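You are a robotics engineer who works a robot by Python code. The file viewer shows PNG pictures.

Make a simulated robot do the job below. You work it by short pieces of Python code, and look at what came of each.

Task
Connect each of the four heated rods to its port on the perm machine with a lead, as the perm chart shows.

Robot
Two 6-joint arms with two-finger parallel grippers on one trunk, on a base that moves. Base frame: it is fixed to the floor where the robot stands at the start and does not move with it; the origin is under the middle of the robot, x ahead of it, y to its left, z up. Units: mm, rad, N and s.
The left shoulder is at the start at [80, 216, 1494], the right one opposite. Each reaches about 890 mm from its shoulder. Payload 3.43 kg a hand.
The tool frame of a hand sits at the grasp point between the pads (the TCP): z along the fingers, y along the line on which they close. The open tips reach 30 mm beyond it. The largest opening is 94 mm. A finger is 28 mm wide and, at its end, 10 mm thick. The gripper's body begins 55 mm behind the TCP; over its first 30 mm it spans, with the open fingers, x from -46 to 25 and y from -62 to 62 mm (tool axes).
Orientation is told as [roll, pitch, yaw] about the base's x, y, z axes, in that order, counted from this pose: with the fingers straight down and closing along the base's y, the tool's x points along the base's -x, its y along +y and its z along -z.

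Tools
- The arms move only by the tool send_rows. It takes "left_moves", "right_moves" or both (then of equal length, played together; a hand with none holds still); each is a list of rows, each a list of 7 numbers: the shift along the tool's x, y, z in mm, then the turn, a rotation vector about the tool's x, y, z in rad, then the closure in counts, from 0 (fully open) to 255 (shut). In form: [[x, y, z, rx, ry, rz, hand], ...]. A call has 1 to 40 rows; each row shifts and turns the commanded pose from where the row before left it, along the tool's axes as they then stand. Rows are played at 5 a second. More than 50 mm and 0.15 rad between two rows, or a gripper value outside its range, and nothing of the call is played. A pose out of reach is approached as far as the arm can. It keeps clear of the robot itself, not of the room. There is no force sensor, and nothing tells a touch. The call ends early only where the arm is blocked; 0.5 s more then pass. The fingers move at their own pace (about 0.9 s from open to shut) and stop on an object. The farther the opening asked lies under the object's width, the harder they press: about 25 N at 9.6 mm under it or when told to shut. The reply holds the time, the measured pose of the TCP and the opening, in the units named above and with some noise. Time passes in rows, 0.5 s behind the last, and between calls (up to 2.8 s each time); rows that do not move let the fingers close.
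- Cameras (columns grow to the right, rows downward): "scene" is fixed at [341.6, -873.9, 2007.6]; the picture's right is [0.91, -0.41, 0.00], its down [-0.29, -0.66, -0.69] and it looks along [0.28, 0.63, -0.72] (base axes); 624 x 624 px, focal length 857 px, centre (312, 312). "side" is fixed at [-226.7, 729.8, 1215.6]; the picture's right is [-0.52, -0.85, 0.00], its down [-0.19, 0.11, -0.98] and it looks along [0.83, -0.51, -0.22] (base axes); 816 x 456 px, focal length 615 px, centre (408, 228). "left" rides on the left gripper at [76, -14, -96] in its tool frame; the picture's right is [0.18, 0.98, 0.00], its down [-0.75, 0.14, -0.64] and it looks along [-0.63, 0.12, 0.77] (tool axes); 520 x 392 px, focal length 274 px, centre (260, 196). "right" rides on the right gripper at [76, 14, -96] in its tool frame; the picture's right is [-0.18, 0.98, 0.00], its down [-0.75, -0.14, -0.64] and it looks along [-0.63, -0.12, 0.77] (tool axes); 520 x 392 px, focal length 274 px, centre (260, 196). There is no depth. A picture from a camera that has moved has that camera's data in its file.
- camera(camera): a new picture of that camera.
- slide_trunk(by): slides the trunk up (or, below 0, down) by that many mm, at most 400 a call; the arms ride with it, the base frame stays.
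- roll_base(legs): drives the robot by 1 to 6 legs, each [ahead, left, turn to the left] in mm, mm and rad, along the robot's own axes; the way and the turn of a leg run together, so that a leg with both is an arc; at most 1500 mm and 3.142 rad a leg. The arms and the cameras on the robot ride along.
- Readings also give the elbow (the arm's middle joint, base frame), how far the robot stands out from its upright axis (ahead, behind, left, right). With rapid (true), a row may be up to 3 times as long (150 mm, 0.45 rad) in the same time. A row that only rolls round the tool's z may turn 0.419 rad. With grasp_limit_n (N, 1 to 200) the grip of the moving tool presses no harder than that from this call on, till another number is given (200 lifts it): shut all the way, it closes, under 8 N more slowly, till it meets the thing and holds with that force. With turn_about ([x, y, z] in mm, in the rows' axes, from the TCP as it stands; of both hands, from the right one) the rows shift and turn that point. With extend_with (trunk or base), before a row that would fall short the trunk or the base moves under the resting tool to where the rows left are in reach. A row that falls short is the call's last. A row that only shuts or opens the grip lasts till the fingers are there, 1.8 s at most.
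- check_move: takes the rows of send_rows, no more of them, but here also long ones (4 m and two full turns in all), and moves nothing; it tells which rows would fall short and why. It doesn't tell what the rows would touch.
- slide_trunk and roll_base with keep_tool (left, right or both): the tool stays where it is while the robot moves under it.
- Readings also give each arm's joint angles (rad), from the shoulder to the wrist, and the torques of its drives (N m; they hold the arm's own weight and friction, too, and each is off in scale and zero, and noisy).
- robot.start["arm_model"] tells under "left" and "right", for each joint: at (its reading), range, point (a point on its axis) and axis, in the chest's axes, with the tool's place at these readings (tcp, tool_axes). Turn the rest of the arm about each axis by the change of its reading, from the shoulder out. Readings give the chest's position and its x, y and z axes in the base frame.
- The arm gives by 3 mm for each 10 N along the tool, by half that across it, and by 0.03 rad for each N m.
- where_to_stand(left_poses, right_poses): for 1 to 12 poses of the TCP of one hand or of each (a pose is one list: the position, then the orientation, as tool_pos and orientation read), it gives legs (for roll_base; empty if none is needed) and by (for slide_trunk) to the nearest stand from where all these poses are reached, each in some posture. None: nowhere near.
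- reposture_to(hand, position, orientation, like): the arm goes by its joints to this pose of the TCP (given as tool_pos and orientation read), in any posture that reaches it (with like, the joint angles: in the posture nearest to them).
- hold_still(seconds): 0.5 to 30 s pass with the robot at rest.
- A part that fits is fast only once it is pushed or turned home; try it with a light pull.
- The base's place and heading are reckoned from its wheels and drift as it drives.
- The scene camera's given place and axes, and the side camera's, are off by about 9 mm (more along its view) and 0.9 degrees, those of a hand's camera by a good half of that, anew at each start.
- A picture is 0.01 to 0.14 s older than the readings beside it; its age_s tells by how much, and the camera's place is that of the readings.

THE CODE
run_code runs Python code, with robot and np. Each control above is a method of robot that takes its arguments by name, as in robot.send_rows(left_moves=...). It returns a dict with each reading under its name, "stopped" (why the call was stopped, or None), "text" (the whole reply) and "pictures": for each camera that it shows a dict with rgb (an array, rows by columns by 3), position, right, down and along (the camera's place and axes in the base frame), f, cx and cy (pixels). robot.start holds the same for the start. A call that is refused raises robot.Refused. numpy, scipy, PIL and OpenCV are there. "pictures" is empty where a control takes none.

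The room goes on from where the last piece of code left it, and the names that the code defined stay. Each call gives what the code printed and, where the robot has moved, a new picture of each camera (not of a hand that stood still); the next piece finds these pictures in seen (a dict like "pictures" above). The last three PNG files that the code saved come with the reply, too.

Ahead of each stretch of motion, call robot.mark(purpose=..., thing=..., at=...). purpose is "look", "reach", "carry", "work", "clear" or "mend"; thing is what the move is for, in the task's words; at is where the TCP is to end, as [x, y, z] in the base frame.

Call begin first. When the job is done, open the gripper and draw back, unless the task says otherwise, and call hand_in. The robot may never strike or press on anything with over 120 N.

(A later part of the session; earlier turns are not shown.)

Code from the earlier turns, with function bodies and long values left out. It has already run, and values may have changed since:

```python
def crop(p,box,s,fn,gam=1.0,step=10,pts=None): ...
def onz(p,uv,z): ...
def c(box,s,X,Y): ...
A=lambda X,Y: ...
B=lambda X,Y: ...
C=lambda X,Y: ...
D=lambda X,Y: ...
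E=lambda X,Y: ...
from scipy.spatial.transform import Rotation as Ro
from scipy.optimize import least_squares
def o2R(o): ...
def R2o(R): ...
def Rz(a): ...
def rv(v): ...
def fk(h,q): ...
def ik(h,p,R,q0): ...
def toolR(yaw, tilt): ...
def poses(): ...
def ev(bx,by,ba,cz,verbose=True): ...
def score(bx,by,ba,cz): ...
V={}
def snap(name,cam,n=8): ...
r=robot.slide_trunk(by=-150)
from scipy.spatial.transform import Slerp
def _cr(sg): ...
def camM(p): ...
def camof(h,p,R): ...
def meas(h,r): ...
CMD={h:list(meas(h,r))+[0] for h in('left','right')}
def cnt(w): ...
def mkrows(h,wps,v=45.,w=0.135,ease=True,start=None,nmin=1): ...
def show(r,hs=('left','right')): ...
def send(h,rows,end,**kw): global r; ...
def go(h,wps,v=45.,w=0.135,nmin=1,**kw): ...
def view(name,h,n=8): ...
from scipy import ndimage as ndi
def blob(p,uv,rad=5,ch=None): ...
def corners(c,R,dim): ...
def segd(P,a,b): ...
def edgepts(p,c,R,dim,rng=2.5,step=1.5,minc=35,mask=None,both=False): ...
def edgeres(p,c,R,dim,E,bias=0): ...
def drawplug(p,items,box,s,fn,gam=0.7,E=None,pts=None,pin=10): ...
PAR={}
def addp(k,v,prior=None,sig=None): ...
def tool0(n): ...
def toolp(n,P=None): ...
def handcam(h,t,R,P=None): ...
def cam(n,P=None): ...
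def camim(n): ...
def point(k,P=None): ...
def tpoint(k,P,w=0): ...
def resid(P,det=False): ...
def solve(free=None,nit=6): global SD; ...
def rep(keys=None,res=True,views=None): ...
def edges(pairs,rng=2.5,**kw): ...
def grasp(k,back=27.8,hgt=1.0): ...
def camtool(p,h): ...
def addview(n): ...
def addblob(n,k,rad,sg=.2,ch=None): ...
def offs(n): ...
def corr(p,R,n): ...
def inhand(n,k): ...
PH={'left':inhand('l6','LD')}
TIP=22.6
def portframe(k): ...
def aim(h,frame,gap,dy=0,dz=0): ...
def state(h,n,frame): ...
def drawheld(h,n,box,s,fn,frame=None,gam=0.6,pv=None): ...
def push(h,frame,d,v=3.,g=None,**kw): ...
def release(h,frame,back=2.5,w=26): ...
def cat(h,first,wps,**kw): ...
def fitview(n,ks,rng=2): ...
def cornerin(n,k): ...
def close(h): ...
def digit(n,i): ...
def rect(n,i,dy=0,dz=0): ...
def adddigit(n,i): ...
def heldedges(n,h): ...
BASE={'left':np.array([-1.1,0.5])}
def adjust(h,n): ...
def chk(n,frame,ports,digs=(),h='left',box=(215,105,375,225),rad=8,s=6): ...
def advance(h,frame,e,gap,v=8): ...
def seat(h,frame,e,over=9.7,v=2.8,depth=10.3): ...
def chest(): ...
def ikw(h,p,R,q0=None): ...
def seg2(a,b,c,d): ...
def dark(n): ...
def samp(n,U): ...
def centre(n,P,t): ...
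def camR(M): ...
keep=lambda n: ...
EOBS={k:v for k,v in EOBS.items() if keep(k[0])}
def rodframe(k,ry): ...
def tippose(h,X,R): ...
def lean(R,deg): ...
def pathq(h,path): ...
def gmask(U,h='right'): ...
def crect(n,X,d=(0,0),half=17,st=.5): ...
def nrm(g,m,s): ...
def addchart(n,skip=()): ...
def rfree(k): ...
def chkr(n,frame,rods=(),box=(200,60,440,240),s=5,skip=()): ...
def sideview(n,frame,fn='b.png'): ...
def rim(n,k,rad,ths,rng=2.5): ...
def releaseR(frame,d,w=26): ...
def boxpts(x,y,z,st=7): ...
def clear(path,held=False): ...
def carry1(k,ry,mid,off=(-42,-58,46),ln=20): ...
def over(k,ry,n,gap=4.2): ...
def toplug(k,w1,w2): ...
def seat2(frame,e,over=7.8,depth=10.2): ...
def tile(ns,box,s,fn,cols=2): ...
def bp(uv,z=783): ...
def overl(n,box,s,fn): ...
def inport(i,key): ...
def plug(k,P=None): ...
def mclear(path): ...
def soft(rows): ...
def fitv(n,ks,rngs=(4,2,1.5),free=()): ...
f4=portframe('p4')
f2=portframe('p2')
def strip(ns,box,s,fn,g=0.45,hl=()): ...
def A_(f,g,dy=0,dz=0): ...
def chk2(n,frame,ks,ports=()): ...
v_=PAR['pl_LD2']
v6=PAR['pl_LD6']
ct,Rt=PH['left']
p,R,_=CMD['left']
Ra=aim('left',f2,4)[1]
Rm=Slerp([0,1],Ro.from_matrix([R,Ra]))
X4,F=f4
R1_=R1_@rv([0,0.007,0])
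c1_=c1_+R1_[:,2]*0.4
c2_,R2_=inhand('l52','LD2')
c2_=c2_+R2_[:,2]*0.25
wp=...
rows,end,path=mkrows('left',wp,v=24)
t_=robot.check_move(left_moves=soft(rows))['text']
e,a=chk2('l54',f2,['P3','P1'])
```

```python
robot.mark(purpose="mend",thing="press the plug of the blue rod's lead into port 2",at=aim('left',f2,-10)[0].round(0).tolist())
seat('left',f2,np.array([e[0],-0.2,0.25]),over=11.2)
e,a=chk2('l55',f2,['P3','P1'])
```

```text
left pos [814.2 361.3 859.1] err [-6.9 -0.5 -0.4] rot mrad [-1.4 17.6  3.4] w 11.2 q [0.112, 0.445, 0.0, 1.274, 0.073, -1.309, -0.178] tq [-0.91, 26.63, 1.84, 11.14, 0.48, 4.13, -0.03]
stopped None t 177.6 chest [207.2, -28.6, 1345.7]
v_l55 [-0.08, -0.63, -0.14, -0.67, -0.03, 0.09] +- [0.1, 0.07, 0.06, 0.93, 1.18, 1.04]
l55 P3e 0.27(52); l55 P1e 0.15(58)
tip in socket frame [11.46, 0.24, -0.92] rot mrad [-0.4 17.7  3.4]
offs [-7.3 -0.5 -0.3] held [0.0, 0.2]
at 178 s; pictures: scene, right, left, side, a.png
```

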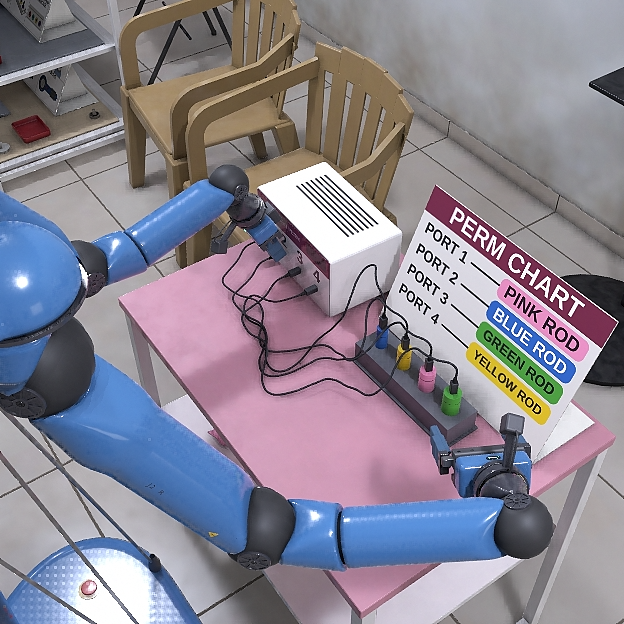

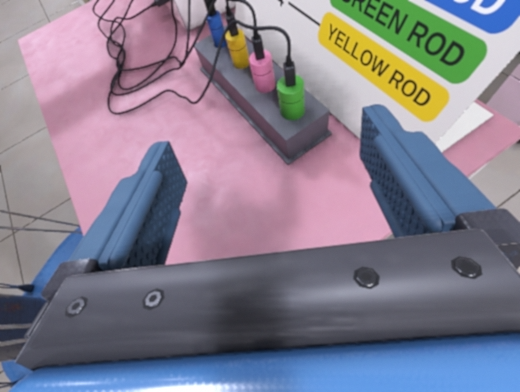

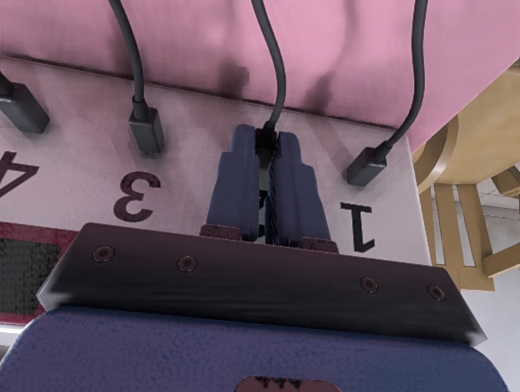

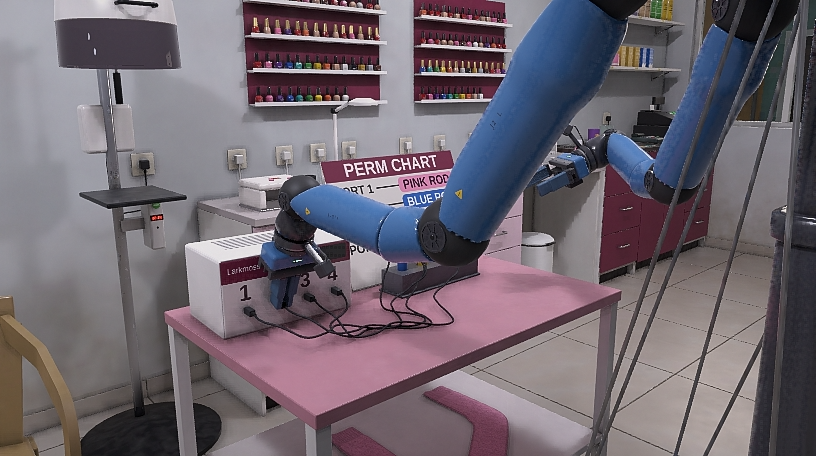

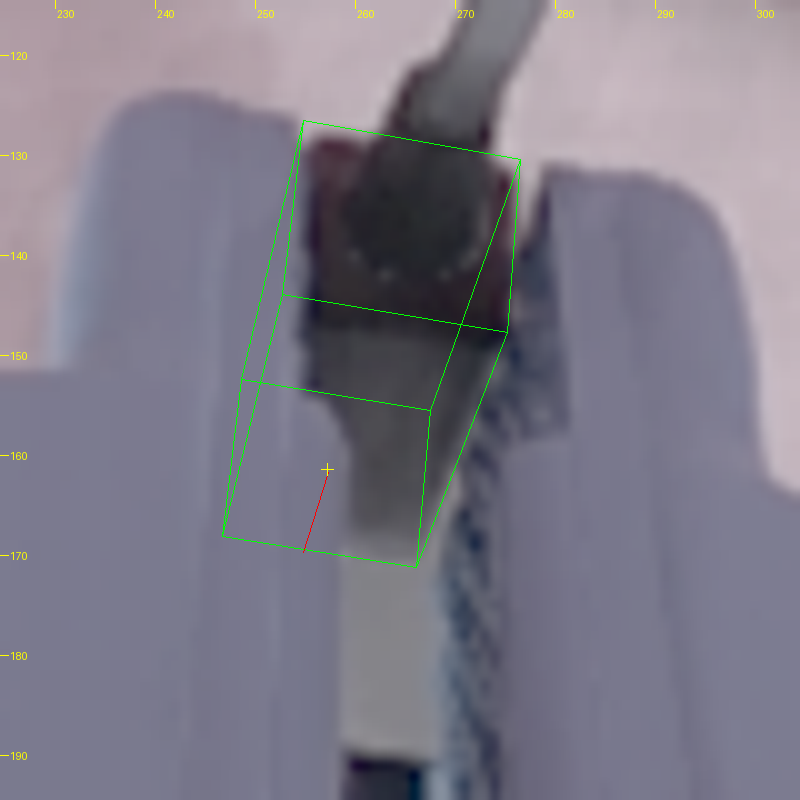

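```python
robot.mark(purpose="work",thing="light pull on the plug in port 2",at=aim('left',f2,-10)[0].round(0).tolist())
push('left',f2,[-12.2,0,0],v=3)
e,a=chk2('l56',f2,['P3','P1'])
```

```text
left pos [813.2 361.9 859.3] err [ 4.2  1.6 -0.2] rot mrad [ 2.1 -2.2  2.8] w 11.2 q [0.115, 0.417, 0.0, 1.318, 0.077, -1.3, -0.18] tq [0.86, 15.72, 1.97, 8.29, -0.04, -0.33, -0.09]
stopped None t 178.9 chest [212.2, -26.8, 1345.7]
v_l56 [0.43, -0.64, -0.56, -1.13, -0.14, 0.46] +- [0.1, 0.07, 0.06, 0.92, 1.18, 1.06]
l56 P3e 0.24(50); l56 P1e 0.12(51)
tip in socket frame [11.44, 0.26, -0.72] rot mrad [-0.2 -2.4  2.7]
offs [ 4.3 -0.4 -0.9] held [0.05, 0.2]
at 179 s; pictures: scene, right, side, a.png
```

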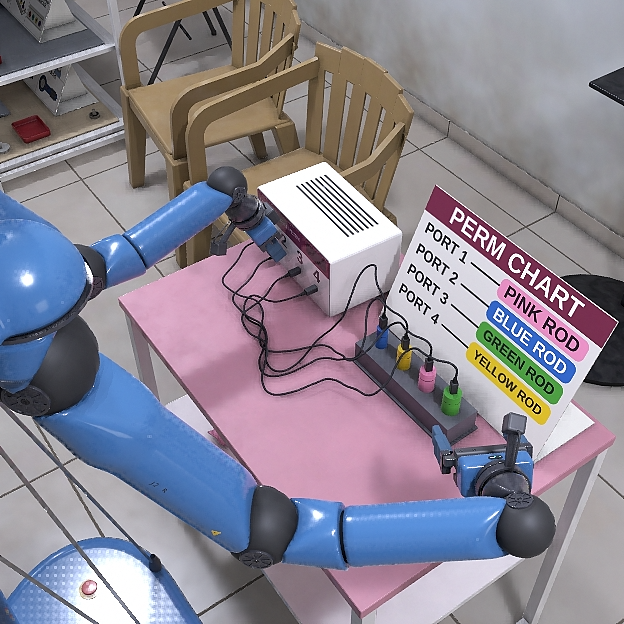

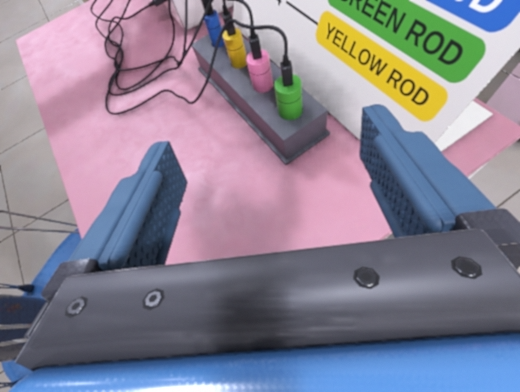

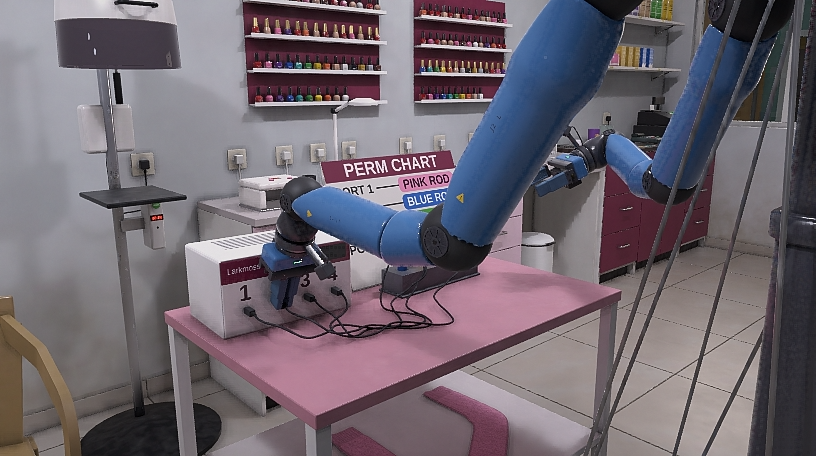

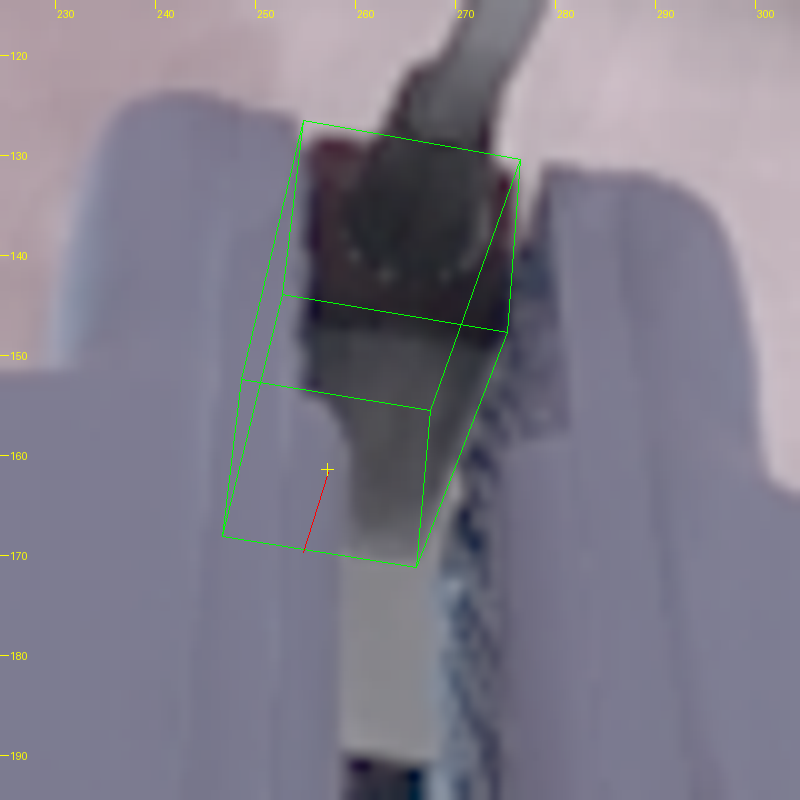

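```python
first=release('left',f2);p,R,_=first[1]
wp=[(p-R[:,2]*42,R,None),(np.array([690.,350,995]),R,0)]
r2,end,path=mkrows('left',wp,v=26,start=first[1]);mclear(path);pathq('left',path)
rows=first[0]+r2;t_=robot.check_move(left_moves=rows)['text'];print(t_);assert 'every row' in t_
robot.mark(purpose="clear",thing="the plug in port 2",at=[690,350,995])
send('left',rows,end);view('l57','left');addview('l57');view('r39','right')
snap('sG','side',6);snap('cG','scene',6)
crop(V['cG'],(210,215,480,440),4,'a.png',0.8);crop(V['sG'],(225,195,485,350),5,'b.png',0.8);crop(V['l57'],(0,0,520,260),3,'c.png',0.7)
```

```text
machine/lowest 8/837 17/858 29/876 43/894 58/911 76/927 98/942 121/955 133/961
1.38/-1.35 1.47/-1.42 1.57/-1.49 1.66/-1.56 1.75/-1.63 1.84/-1.70 1.93/-1.76 2.02/-1.83 2.06/-1.86
every row is in reach
left pos [692.3 350.6 994.1] err [ 2.3  0.6 -0.9] rot mrad [-5.6  0.9  2.4] w 93.9 q [0.188, 0.232, 0.0, 2.049, 0.113, -1.857, -0.194] tq [-0.13, 13.94, 2.19, 7.51, 0.0, 0.4, -0.03]
stopped None t 182.0 chest [212.2, -28.3, 1344.9]
at 182 s; pictures: scene, left, side, a.png, b.png, c.png
```

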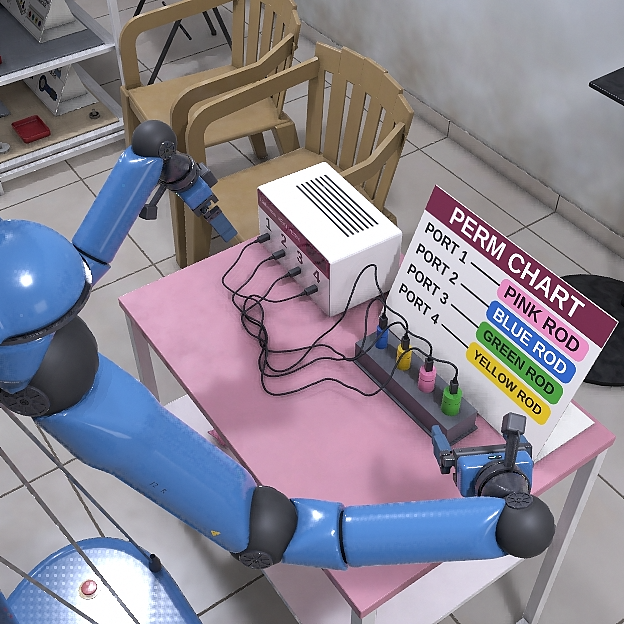

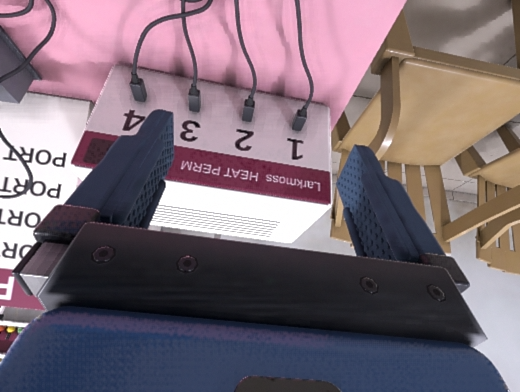

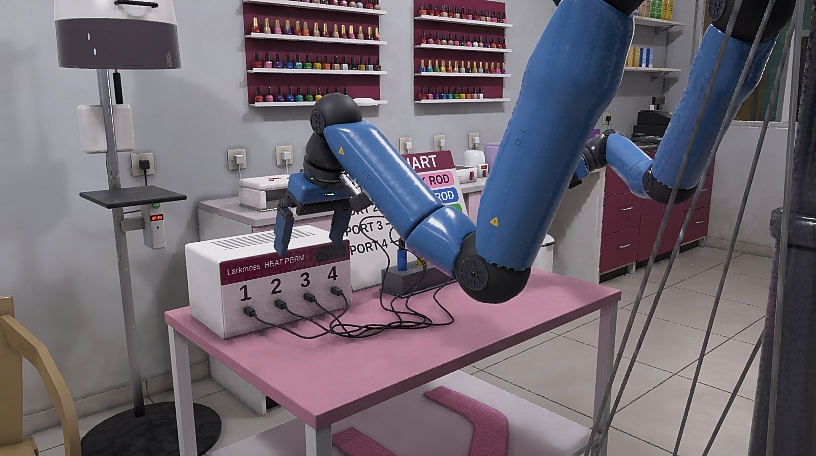

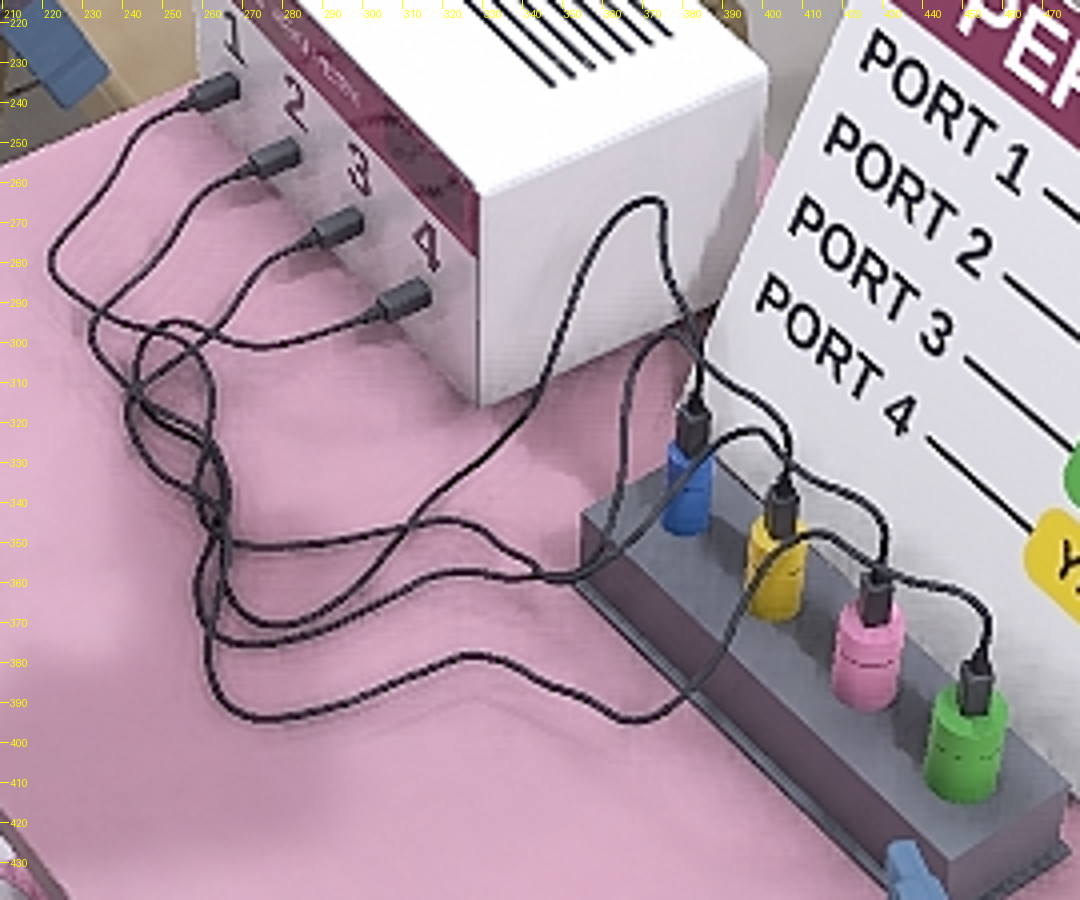

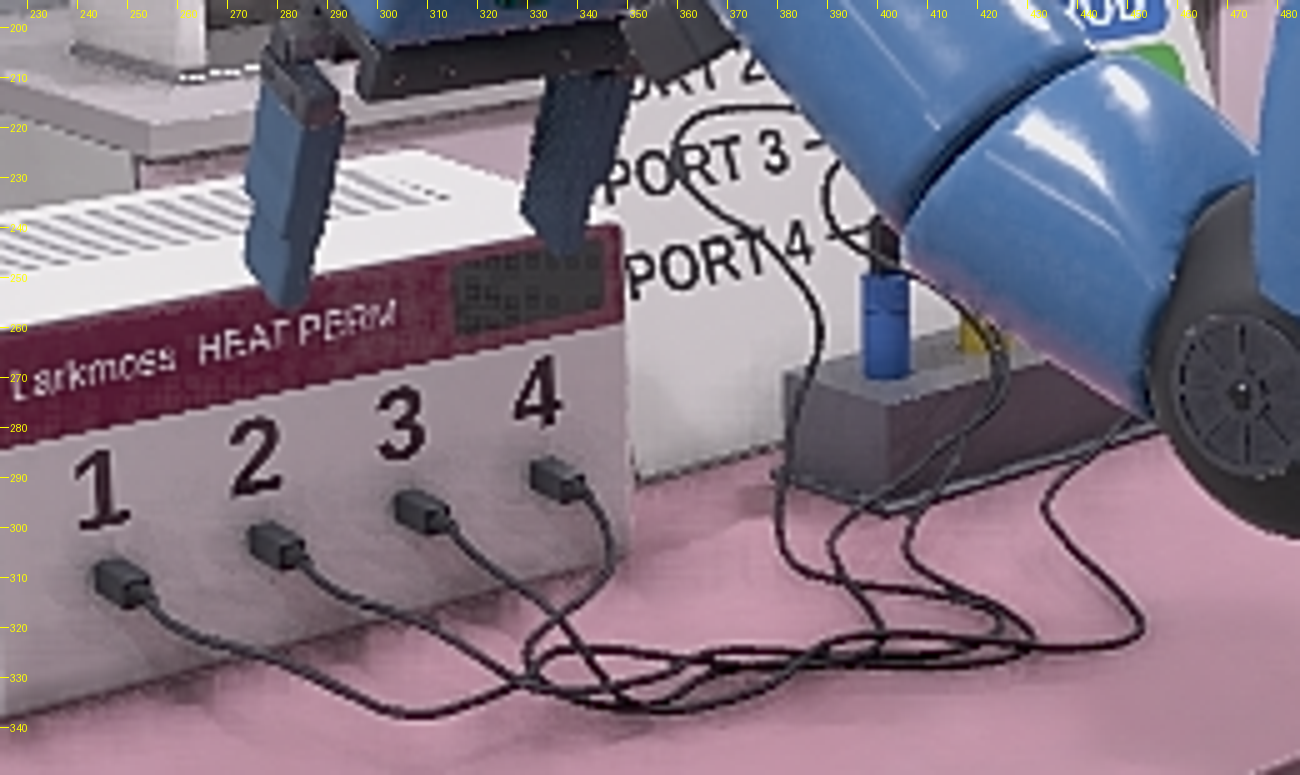

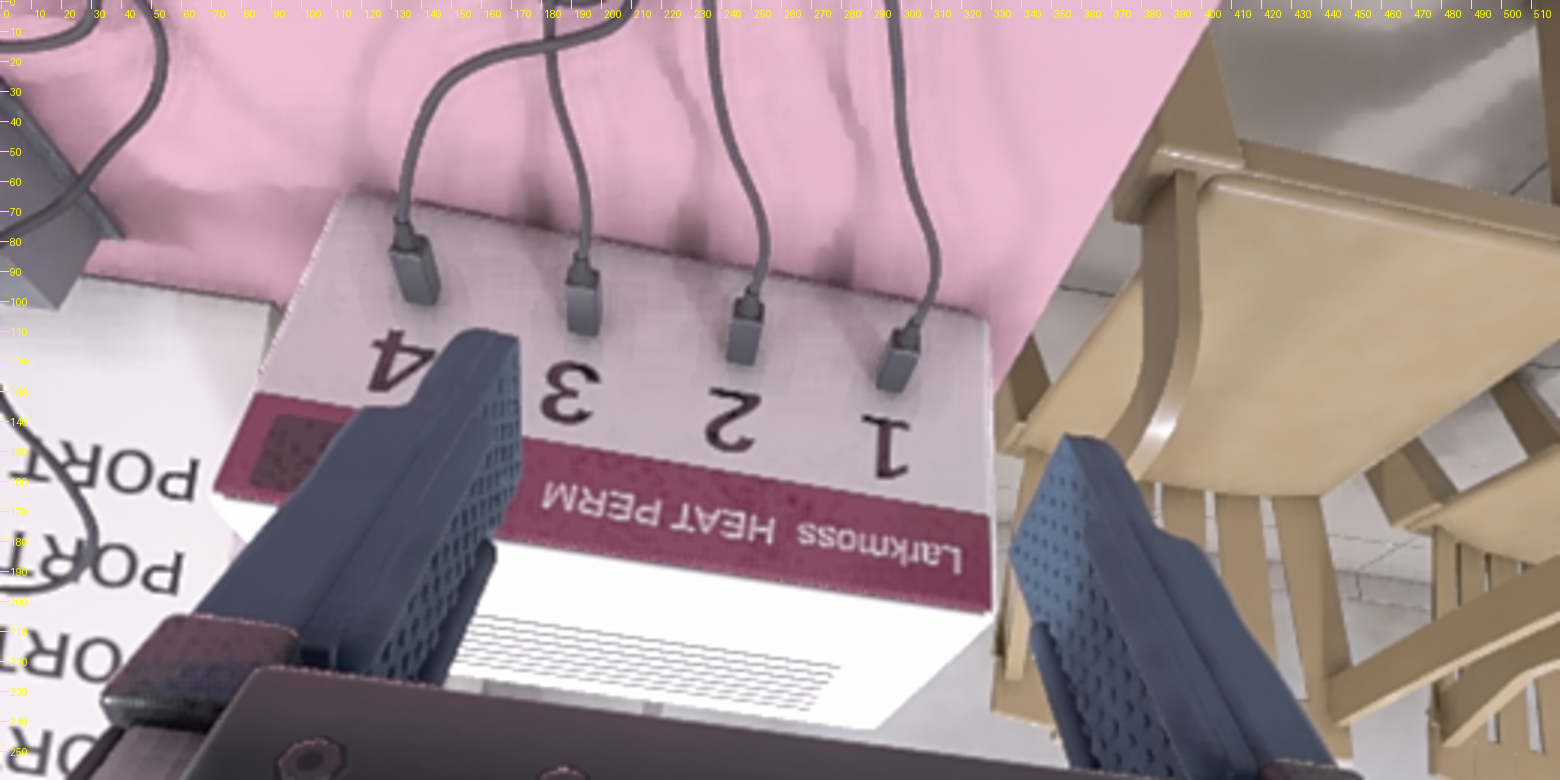

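```python
tile(['cF','cG'],(365,295,475,425),6,'a.png');tile(['r38','r39'],(190,0,330,130),5,'b.png')
g=lambda n:np.asarray(V[n]['rgb'],np.float32).mean(2)
for nm_,bx_ in dict(machine=(290,165,400,250),chart=(440,190,610,380),holder=(430,425,480,450),blue=(376,316,390,350),yellow=(396,336,412,370),pink=(418,358,437,393),green=(441,382,462,415),port1=(256,230,272,244),port2=(270,247,287,261),port3=(286,264,302,278),port4=(302,282,319,296)).items():
    ref='sc0' if nm_ in('machine','chart') else 'cF'
    A1=g(ref)[bx_[1]:bx_[3],bx_[0]:bx_[2]];G=g('cG');yy,xx=np.mgrid[bx_[1]:bx_[3],bx_[0]:bx_[2]].astype(float)
    s_=least_squares(lambda d:(d[2]*ndi.map_coordinates(G,[yy+d[1],xx+d[0]],order=1)+d[3]-A1).ravel(),[.01,.01,1,0],loss='soft_l1',f_scale=5)
    print(nm_,'shift px',np.round(s_.x[:2],2).tolist())
print(r['left_grip_width'],r['right_grip_width'])
```

```text
machine shift px [0.01, -0.0]
chart shift px [0.0, 0.0]
holder shift px [0.01, 0.01]
blue shift px [0.25, -0.03]
yellow shift px [-0.01, 0.04]
pink shift px [0.01, 0.01]
green shift px [0.01, 0.01]
port1 shift px [0.01, 0.01]
port2 shift px [-0.01, -0.0]
port3 shift px [0.0, 0.01]
port4 shift px [0.05, 0.03]
93.9 93.5
at 182 s; pictures: a.png, b.png
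```

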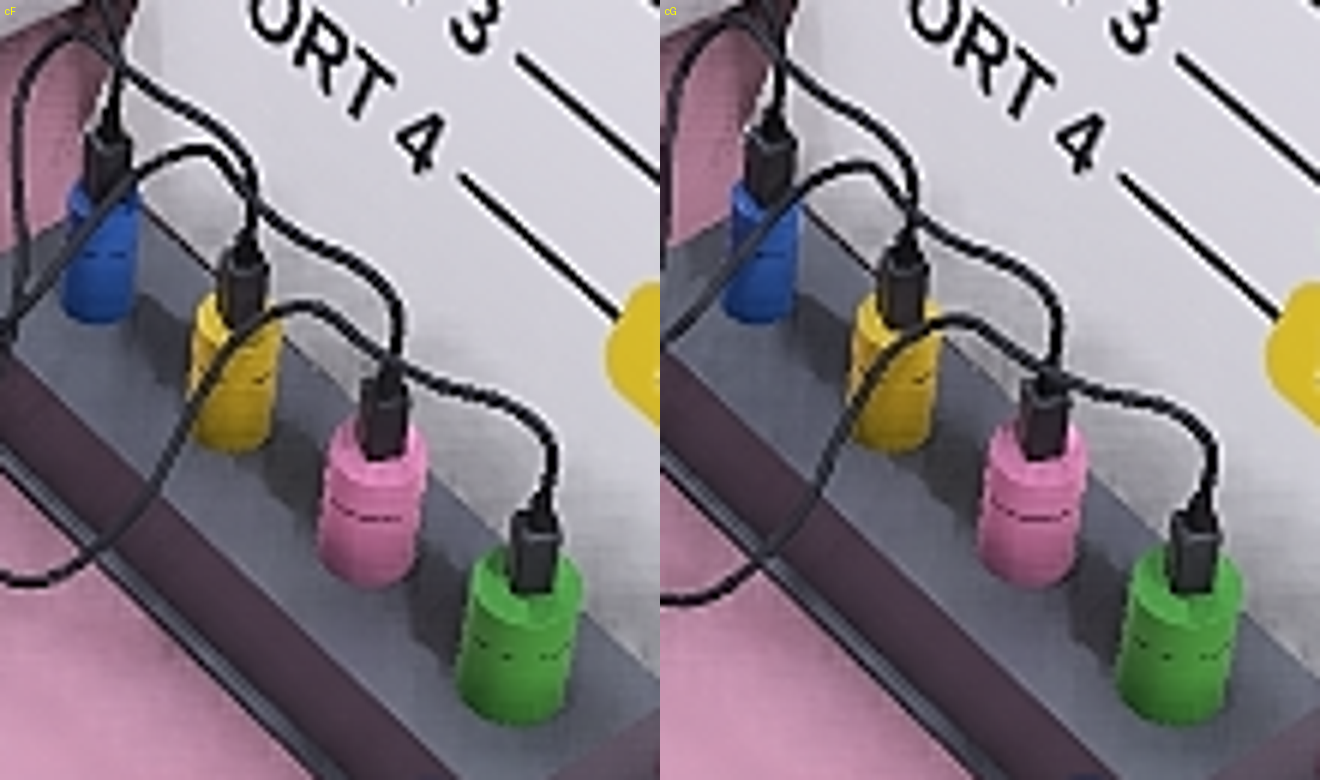

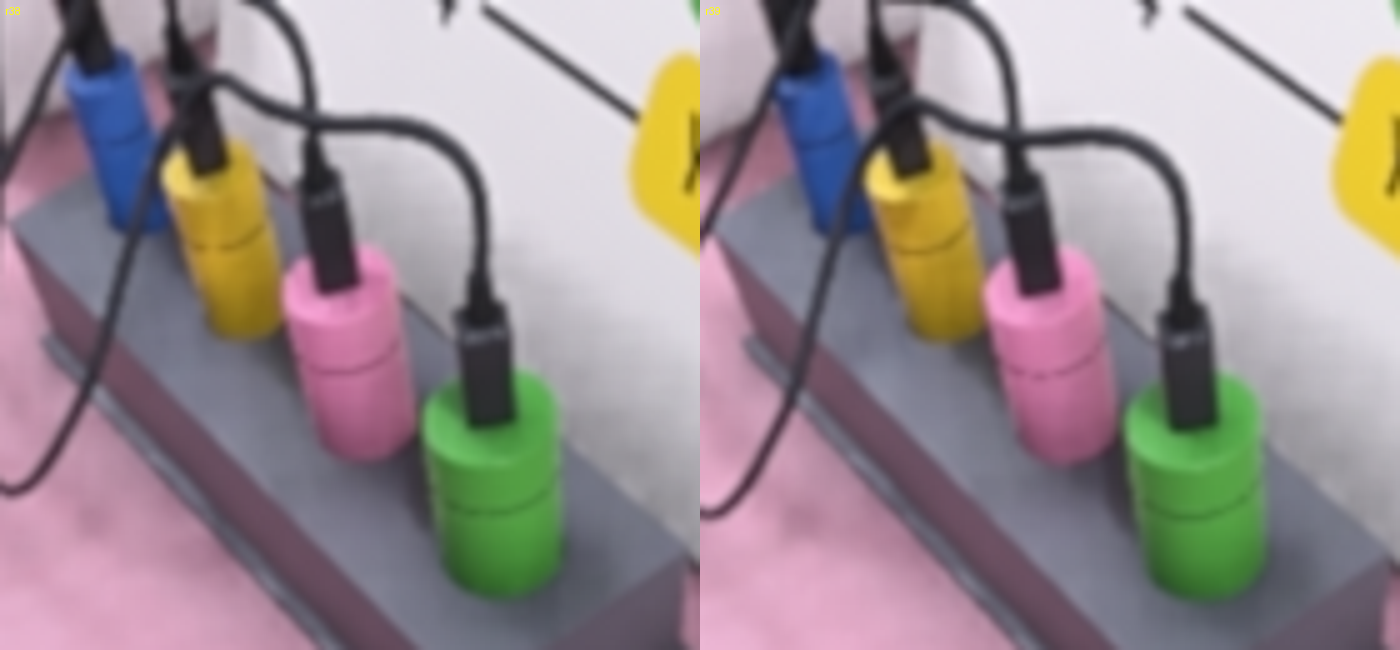

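Request:
hand_in()

```text
Handed in.
```

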